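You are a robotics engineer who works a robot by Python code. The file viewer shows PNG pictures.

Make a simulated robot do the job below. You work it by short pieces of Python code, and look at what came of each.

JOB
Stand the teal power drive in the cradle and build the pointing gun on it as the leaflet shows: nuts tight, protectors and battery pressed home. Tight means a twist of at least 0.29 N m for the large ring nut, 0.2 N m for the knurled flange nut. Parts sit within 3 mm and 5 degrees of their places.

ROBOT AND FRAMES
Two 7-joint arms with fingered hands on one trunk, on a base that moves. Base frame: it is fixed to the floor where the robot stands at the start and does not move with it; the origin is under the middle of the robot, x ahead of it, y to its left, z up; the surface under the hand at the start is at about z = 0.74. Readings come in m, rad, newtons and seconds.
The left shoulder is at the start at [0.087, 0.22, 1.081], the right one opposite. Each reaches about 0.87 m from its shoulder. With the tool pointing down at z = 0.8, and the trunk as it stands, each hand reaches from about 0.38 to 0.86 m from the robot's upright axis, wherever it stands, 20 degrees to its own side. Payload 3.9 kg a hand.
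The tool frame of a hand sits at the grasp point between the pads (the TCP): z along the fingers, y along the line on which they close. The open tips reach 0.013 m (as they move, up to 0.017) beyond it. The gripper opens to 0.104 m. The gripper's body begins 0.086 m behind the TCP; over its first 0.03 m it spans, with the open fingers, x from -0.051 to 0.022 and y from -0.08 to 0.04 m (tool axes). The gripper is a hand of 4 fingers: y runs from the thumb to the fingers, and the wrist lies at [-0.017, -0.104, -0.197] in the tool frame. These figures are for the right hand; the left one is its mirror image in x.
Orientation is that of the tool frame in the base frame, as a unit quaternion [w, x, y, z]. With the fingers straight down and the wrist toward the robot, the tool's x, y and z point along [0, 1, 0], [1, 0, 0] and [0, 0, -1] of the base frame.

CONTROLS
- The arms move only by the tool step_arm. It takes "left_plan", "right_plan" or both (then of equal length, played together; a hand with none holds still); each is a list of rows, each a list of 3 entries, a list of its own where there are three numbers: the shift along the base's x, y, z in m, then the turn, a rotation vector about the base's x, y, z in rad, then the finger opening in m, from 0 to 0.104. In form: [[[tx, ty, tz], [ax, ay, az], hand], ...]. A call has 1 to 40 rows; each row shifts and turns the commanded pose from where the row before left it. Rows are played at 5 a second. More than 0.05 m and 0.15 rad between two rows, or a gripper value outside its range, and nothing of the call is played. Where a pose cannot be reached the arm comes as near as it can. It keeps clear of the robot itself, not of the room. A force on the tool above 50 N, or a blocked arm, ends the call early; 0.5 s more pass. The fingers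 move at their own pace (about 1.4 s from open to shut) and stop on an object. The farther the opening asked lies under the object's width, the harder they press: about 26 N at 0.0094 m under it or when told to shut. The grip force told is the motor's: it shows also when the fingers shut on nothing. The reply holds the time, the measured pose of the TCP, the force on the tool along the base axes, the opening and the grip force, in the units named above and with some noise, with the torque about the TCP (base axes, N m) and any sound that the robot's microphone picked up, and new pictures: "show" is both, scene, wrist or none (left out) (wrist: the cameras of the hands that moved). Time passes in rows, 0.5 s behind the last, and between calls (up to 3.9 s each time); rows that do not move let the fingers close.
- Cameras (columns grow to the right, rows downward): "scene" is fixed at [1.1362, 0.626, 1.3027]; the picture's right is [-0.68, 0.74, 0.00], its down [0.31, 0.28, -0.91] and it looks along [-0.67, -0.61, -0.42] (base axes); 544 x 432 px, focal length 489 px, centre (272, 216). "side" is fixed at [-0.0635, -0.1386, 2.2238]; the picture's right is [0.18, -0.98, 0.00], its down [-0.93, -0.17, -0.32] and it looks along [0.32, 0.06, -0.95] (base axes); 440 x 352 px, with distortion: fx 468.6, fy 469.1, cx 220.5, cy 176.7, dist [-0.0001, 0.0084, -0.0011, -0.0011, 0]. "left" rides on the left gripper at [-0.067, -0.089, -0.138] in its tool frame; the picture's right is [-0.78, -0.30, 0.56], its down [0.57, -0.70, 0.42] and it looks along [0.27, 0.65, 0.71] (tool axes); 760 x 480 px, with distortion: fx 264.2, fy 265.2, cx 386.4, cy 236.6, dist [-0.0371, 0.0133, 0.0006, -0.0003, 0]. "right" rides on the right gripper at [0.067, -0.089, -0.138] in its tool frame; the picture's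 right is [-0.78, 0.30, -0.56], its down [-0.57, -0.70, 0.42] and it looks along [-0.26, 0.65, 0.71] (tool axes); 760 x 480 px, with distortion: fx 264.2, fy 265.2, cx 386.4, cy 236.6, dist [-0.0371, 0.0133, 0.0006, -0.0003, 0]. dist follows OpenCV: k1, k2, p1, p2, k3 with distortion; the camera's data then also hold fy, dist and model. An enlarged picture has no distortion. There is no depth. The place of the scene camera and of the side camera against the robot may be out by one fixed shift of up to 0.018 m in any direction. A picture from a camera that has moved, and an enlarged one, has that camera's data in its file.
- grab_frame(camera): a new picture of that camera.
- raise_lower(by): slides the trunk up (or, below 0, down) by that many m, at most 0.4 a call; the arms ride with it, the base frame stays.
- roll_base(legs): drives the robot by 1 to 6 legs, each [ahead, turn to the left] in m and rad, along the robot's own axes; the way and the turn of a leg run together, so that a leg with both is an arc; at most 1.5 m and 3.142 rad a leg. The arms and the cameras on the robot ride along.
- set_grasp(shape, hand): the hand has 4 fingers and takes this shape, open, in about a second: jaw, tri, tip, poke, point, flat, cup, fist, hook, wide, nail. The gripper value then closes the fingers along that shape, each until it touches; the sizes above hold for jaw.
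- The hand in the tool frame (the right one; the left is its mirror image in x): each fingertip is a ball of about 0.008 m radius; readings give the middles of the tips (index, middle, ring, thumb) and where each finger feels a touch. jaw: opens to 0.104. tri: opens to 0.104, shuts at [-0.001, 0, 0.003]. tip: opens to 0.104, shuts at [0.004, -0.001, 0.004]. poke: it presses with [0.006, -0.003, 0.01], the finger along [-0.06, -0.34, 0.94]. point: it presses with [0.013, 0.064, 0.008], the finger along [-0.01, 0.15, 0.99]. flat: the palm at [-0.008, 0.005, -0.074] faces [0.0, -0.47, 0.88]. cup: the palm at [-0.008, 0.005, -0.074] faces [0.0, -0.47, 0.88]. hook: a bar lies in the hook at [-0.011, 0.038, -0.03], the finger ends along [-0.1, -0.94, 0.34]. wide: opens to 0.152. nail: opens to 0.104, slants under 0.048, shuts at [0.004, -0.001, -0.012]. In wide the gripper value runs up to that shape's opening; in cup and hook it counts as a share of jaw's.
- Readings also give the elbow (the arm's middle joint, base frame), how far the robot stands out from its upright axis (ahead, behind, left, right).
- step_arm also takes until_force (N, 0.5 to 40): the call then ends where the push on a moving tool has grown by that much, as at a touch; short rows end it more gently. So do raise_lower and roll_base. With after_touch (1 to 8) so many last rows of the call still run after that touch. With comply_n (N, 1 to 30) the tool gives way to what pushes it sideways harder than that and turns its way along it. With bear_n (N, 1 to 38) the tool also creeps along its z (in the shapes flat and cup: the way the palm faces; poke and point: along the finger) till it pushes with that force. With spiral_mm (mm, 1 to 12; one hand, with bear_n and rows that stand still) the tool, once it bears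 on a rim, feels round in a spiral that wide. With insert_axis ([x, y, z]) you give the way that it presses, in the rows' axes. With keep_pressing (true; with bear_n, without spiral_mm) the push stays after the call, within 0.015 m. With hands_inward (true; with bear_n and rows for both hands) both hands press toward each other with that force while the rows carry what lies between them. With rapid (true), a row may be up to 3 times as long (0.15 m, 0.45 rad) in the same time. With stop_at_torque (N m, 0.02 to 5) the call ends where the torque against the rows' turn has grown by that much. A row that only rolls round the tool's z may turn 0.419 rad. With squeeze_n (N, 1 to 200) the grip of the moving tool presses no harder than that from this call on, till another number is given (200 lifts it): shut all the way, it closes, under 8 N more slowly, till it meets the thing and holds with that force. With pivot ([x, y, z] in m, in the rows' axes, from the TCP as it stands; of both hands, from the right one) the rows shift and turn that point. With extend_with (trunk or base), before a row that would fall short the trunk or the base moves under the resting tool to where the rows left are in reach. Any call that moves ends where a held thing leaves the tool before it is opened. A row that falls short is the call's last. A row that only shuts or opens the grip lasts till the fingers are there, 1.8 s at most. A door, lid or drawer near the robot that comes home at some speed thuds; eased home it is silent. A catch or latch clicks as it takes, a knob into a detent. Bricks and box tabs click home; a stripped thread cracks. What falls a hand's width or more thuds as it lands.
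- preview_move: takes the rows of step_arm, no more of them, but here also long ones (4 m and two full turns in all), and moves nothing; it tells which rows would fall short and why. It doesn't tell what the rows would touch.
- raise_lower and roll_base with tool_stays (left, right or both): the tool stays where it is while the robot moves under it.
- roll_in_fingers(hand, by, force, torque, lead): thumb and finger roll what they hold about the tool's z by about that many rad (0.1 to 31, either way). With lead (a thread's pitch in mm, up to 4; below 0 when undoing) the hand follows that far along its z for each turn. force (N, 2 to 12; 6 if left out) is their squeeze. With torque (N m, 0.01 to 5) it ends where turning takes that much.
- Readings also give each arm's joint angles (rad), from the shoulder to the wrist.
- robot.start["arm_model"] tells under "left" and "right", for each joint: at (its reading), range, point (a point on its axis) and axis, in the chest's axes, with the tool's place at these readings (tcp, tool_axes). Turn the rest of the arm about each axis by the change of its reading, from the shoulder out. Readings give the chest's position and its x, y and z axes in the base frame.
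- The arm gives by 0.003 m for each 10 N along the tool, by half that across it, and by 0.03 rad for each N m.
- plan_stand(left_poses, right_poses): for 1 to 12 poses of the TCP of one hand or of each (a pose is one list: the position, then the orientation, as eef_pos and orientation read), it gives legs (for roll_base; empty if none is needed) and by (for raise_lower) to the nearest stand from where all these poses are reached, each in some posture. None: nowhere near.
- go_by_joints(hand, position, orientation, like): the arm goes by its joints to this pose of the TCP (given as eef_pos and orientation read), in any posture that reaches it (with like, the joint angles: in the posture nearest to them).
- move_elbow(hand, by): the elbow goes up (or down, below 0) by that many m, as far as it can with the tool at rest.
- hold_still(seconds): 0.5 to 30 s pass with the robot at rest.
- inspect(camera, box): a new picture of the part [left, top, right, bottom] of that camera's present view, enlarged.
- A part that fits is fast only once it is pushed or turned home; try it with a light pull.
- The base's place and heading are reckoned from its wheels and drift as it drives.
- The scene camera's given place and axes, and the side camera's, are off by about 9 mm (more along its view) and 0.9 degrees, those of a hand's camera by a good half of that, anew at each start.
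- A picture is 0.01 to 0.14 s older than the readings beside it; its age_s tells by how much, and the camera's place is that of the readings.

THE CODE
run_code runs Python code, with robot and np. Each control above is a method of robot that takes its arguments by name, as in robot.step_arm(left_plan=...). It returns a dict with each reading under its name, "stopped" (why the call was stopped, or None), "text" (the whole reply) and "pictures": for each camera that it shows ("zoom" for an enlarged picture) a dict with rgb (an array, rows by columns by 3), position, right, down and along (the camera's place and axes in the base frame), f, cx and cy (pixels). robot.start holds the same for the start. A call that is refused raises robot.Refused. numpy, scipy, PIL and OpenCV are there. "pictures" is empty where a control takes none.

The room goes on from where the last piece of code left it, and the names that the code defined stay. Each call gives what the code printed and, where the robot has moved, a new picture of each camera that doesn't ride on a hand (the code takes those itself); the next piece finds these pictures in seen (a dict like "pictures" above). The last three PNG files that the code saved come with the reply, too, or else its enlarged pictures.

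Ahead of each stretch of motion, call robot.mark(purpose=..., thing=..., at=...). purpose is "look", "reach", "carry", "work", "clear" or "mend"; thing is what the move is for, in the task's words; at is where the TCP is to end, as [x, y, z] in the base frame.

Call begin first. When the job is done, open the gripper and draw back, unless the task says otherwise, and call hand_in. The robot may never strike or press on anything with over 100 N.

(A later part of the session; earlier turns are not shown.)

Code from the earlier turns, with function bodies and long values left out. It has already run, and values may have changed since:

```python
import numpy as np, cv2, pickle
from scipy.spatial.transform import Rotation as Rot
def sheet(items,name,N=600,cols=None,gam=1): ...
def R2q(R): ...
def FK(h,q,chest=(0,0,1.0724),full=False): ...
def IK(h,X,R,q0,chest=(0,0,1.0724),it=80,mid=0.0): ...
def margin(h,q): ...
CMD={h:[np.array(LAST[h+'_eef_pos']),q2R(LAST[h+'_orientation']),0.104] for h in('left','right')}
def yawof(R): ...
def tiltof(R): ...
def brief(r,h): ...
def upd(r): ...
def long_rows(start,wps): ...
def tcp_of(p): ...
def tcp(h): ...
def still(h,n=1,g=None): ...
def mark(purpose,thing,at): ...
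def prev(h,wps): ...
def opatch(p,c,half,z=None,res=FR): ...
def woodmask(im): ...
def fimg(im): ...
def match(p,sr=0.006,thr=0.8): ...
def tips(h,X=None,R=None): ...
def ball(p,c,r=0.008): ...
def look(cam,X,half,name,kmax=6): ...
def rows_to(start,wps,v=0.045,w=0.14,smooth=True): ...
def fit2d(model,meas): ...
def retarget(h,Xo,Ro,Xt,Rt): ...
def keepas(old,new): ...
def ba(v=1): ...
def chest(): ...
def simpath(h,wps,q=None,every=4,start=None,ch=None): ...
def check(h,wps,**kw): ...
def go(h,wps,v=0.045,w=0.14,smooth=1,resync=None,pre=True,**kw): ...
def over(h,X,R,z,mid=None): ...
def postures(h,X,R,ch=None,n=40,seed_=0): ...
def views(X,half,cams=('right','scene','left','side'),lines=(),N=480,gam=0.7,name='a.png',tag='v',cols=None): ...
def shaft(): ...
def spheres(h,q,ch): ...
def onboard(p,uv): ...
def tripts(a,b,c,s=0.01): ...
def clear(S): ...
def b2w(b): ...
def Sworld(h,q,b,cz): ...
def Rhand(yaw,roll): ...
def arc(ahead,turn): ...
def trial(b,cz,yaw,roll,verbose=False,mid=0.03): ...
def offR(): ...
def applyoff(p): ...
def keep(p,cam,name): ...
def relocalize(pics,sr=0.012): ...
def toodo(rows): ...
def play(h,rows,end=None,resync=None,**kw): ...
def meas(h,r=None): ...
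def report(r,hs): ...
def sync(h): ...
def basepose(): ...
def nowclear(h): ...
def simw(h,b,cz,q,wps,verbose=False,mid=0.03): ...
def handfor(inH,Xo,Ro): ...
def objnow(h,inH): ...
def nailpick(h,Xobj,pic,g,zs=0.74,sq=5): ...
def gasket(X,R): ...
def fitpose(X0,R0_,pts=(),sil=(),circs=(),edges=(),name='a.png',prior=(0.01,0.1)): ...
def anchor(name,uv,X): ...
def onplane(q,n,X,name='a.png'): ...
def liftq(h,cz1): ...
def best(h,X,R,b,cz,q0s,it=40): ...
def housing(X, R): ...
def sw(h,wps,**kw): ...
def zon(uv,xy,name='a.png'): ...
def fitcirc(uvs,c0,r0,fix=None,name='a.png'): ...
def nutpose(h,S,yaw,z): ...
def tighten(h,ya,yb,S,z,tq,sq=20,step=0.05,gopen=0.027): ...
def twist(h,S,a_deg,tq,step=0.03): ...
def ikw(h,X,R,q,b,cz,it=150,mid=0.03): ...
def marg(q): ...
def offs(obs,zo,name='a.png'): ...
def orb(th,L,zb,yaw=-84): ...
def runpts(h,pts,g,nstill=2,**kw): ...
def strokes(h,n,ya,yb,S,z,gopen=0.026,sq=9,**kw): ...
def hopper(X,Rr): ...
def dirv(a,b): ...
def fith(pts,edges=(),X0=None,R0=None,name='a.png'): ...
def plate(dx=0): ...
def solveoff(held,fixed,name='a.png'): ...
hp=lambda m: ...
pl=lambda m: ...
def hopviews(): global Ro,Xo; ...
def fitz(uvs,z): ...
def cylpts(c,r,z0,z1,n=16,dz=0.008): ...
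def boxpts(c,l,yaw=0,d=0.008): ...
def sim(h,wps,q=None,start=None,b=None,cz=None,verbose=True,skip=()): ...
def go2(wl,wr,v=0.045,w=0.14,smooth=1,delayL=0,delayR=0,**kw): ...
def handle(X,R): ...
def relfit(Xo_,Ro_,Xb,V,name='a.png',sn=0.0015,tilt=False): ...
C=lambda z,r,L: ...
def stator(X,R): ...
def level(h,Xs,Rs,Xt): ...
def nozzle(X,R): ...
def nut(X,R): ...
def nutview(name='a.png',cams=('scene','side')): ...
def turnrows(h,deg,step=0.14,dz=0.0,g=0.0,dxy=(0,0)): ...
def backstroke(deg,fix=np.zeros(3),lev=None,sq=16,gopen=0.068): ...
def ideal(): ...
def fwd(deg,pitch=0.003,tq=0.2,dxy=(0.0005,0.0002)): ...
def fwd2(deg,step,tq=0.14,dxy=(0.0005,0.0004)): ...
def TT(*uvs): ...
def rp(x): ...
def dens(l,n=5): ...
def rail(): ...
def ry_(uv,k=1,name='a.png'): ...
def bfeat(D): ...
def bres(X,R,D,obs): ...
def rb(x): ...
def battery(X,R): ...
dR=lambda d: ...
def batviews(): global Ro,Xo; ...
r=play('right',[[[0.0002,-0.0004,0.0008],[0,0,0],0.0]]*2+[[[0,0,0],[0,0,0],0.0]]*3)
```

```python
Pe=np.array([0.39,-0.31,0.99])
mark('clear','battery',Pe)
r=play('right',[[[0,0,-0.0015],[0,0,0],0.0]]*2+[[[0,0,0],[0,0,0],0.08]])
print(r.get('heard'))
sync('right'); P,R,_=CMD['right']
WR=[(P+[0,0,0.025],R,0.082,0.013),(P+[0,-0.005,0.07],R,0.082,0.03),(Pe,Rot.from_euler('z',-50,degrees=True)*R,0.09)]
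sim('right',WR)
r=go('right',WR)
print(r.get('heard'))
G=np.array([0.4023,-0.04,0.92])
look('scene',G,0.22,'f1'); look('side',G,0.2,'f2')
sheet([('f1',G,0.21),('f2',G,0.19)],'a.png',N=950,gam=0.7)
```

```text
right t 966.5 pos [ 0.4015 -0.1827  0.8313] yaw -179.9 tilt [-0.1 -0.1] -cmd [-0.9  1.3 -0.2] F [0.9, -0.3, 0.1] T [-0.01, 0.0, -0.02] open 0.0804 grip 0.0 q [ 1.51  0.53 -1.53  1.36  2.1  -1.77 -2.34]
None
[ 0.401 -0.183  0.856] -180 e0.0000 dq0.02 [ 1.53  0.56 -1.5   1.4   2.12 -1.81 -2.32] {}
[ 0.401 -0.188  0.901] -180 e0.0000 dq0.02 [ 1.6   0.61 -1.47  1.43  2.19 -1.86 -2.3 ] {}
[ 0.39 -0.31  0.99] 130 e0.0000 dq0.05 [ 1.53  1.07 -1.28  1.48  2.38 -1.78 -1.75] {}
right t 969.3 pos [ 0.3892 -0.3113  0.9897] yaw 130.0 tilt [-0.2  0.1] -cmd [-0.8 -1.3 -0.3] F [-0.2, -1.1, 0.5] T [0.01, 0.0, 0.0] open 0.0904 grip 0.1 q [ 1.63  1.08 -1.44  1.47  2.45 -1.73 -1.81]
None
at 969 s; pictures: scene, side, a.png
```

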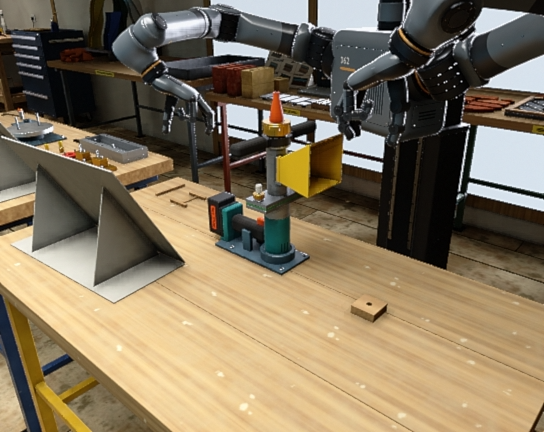

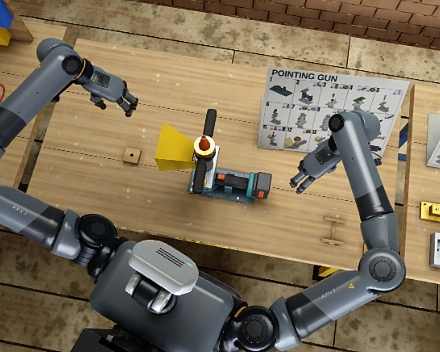

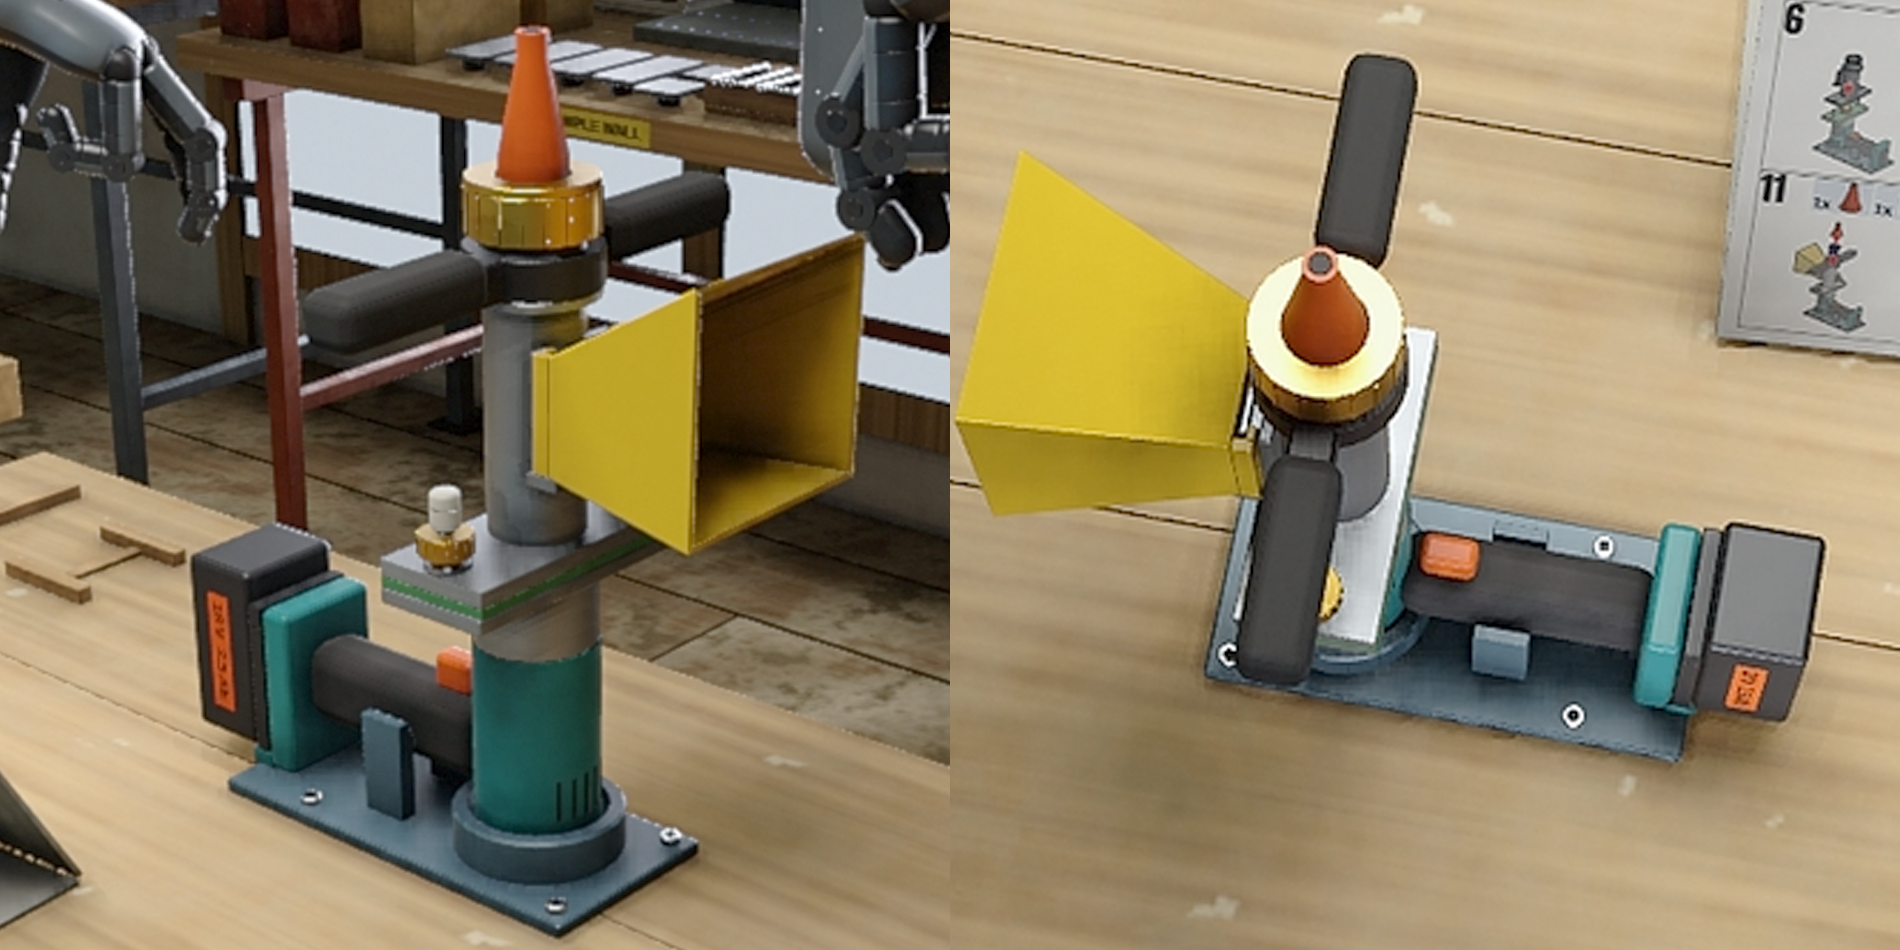

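```python
from PIL import Image
def proj_(p, c):
    d = np.array(p) - np.array(c['position'])
    x = d@np.array(c['right']); y = d@np.array(c['down']); z = d@np.array(c['along'])
    return c['cx']+c['f']*x/z, c['cy']+c['f']*y/z
ims=[]
for cam,half in (('right',70),('left',90),('scene',80)):
    r = robot.grab_frame(camera=cam)
    c = list(r['pictures'].values())[0]
    u,v = proj_([0.37,0.02,0.92], c)
    h,w = c['rgb'].shape[:2]
    print(cam, round(u), round(v), w, h)
    box=[int(max(0,u-half*1.3)),int(max(0,v-half)),int(min(w,u+half*1.3)),int(min(h,v+half))]
    try:
        z = robot.inspect(camera=cam, box=box)
        Image.fromarray(np.asarray(z['pictures']['zoom']['rgb']).astype('uint8')).save(f'final_{cam}.png')
    except Exception as e:
        print(cam, 'no zoom', e)
        Image.fromarray(np.asarray(c['rgb']).astype('uint8')).save(f'final_{cam}.png')
```

```text
right 501 232 760 480
left 443 170 760 480
scene 305 189 544 432
at 969 s; pictures: final_right.png, final_left.png, final_scene.png
```

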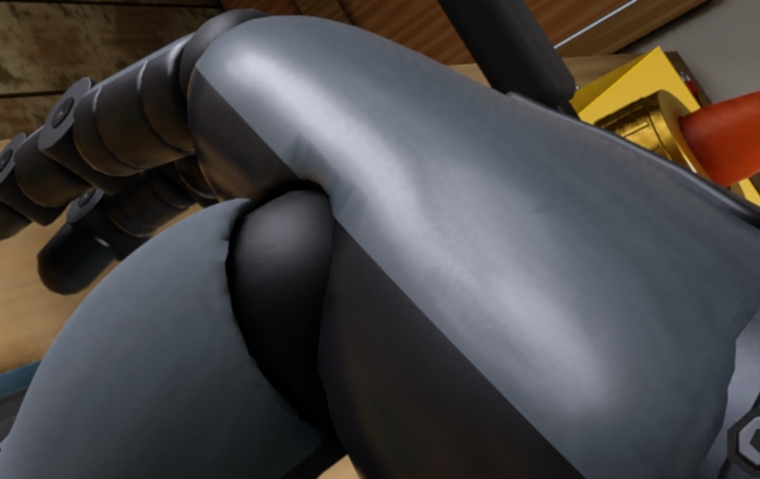

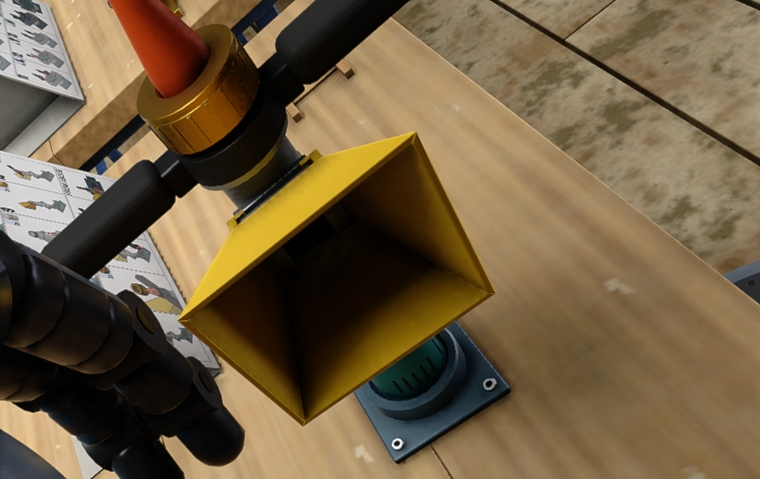

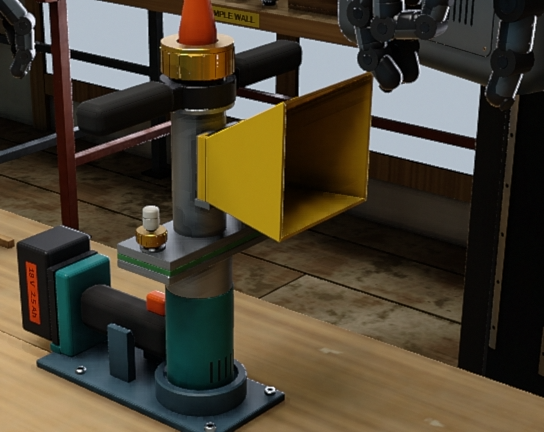

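```python
r = robot.grab_frame(camera='side'); c=list(r['pictures'].values())[0]
u,v = proj_([0.37,0.0,0.88], c); print(u,v)
z = robot.inspect(camera='side', box=[int(u-45),int(v-36),int(u+45),int(v+36)])
Image.fromarray(np.asarray(z['pictures']['zoom']['rgb']).astype('uint8')).resize((880,704),Image.LANCZOS).save('final_side_zoom.png')
z = robot.inspect(camera='side', box=[max(0,int(u-170)),max(0,int(v-150)),min(440,int(u+170)),min(352,int(v+122))])
Image.fromarray(np.asarray(z['pictures']['zoom']['rgb']).astype('uint8')).resize((1100,880),Image.LANCZOS).save('final_side.png')
r = robot.grab_frame(camera='scene'); c=list(r['pictures'].values())[0]
Image.fromarray(np.asarray(c['rgb']).astype('uint8')).resize((1088,864),Image.LANCZOS).save('final_scene_all.png')
```

```text
201.22420254051164 178.76956212958245
at 969 s; pictures: final_side_zoom.png, final_side.png, final_scene_all.png
```

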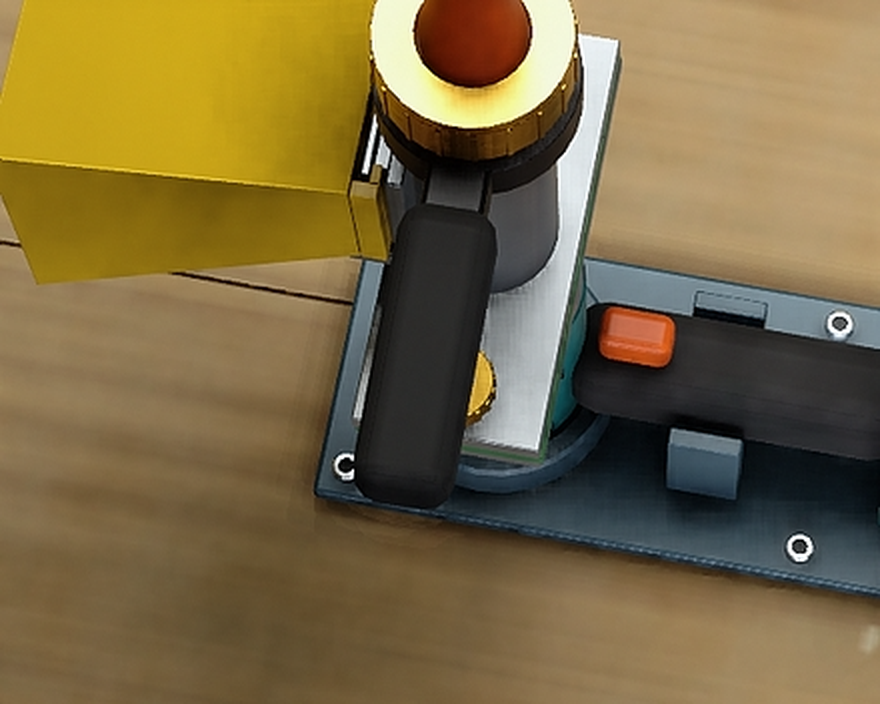

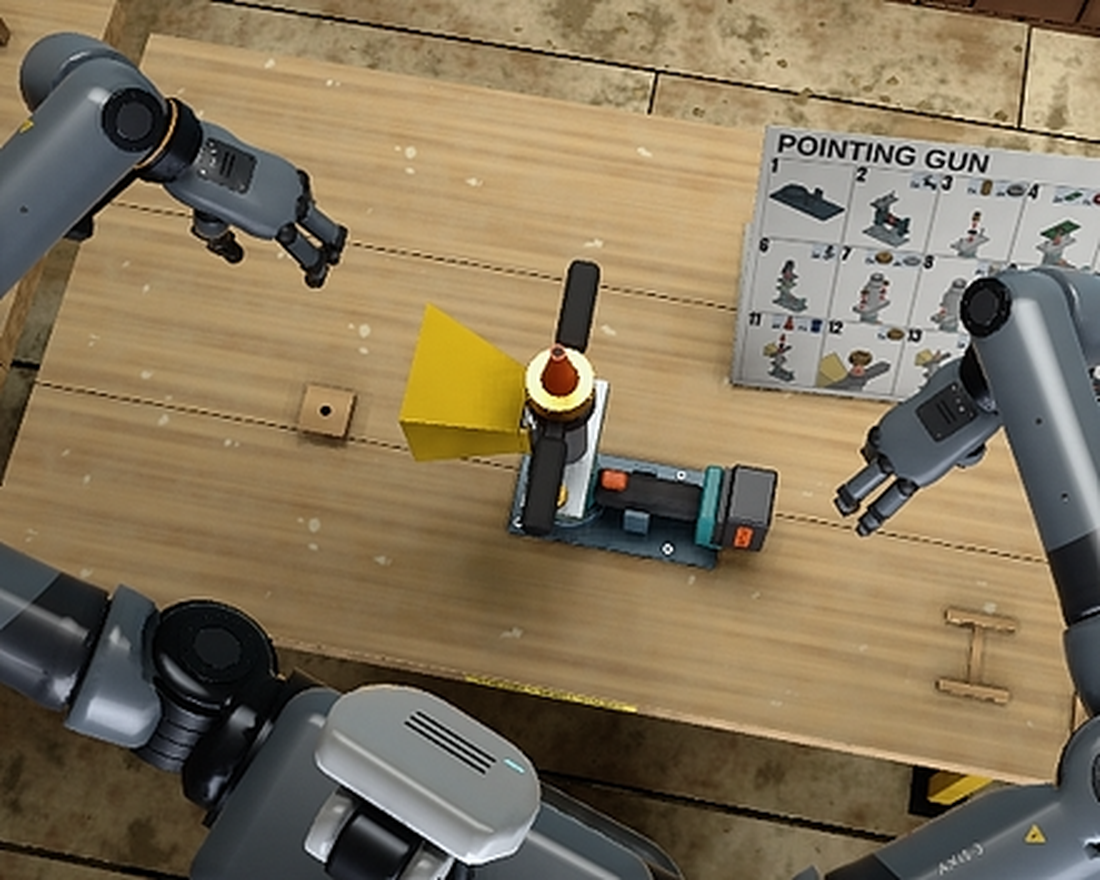

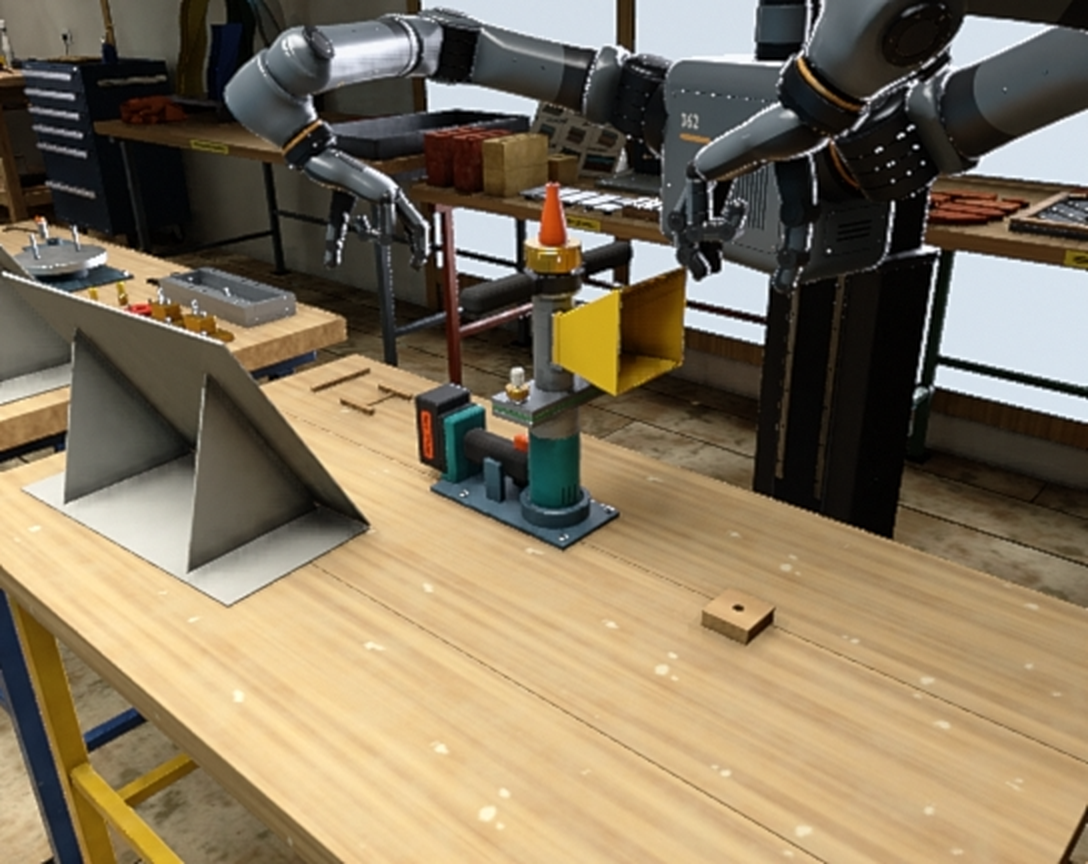

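Request:
hand_in()

```text
Handed in.
```

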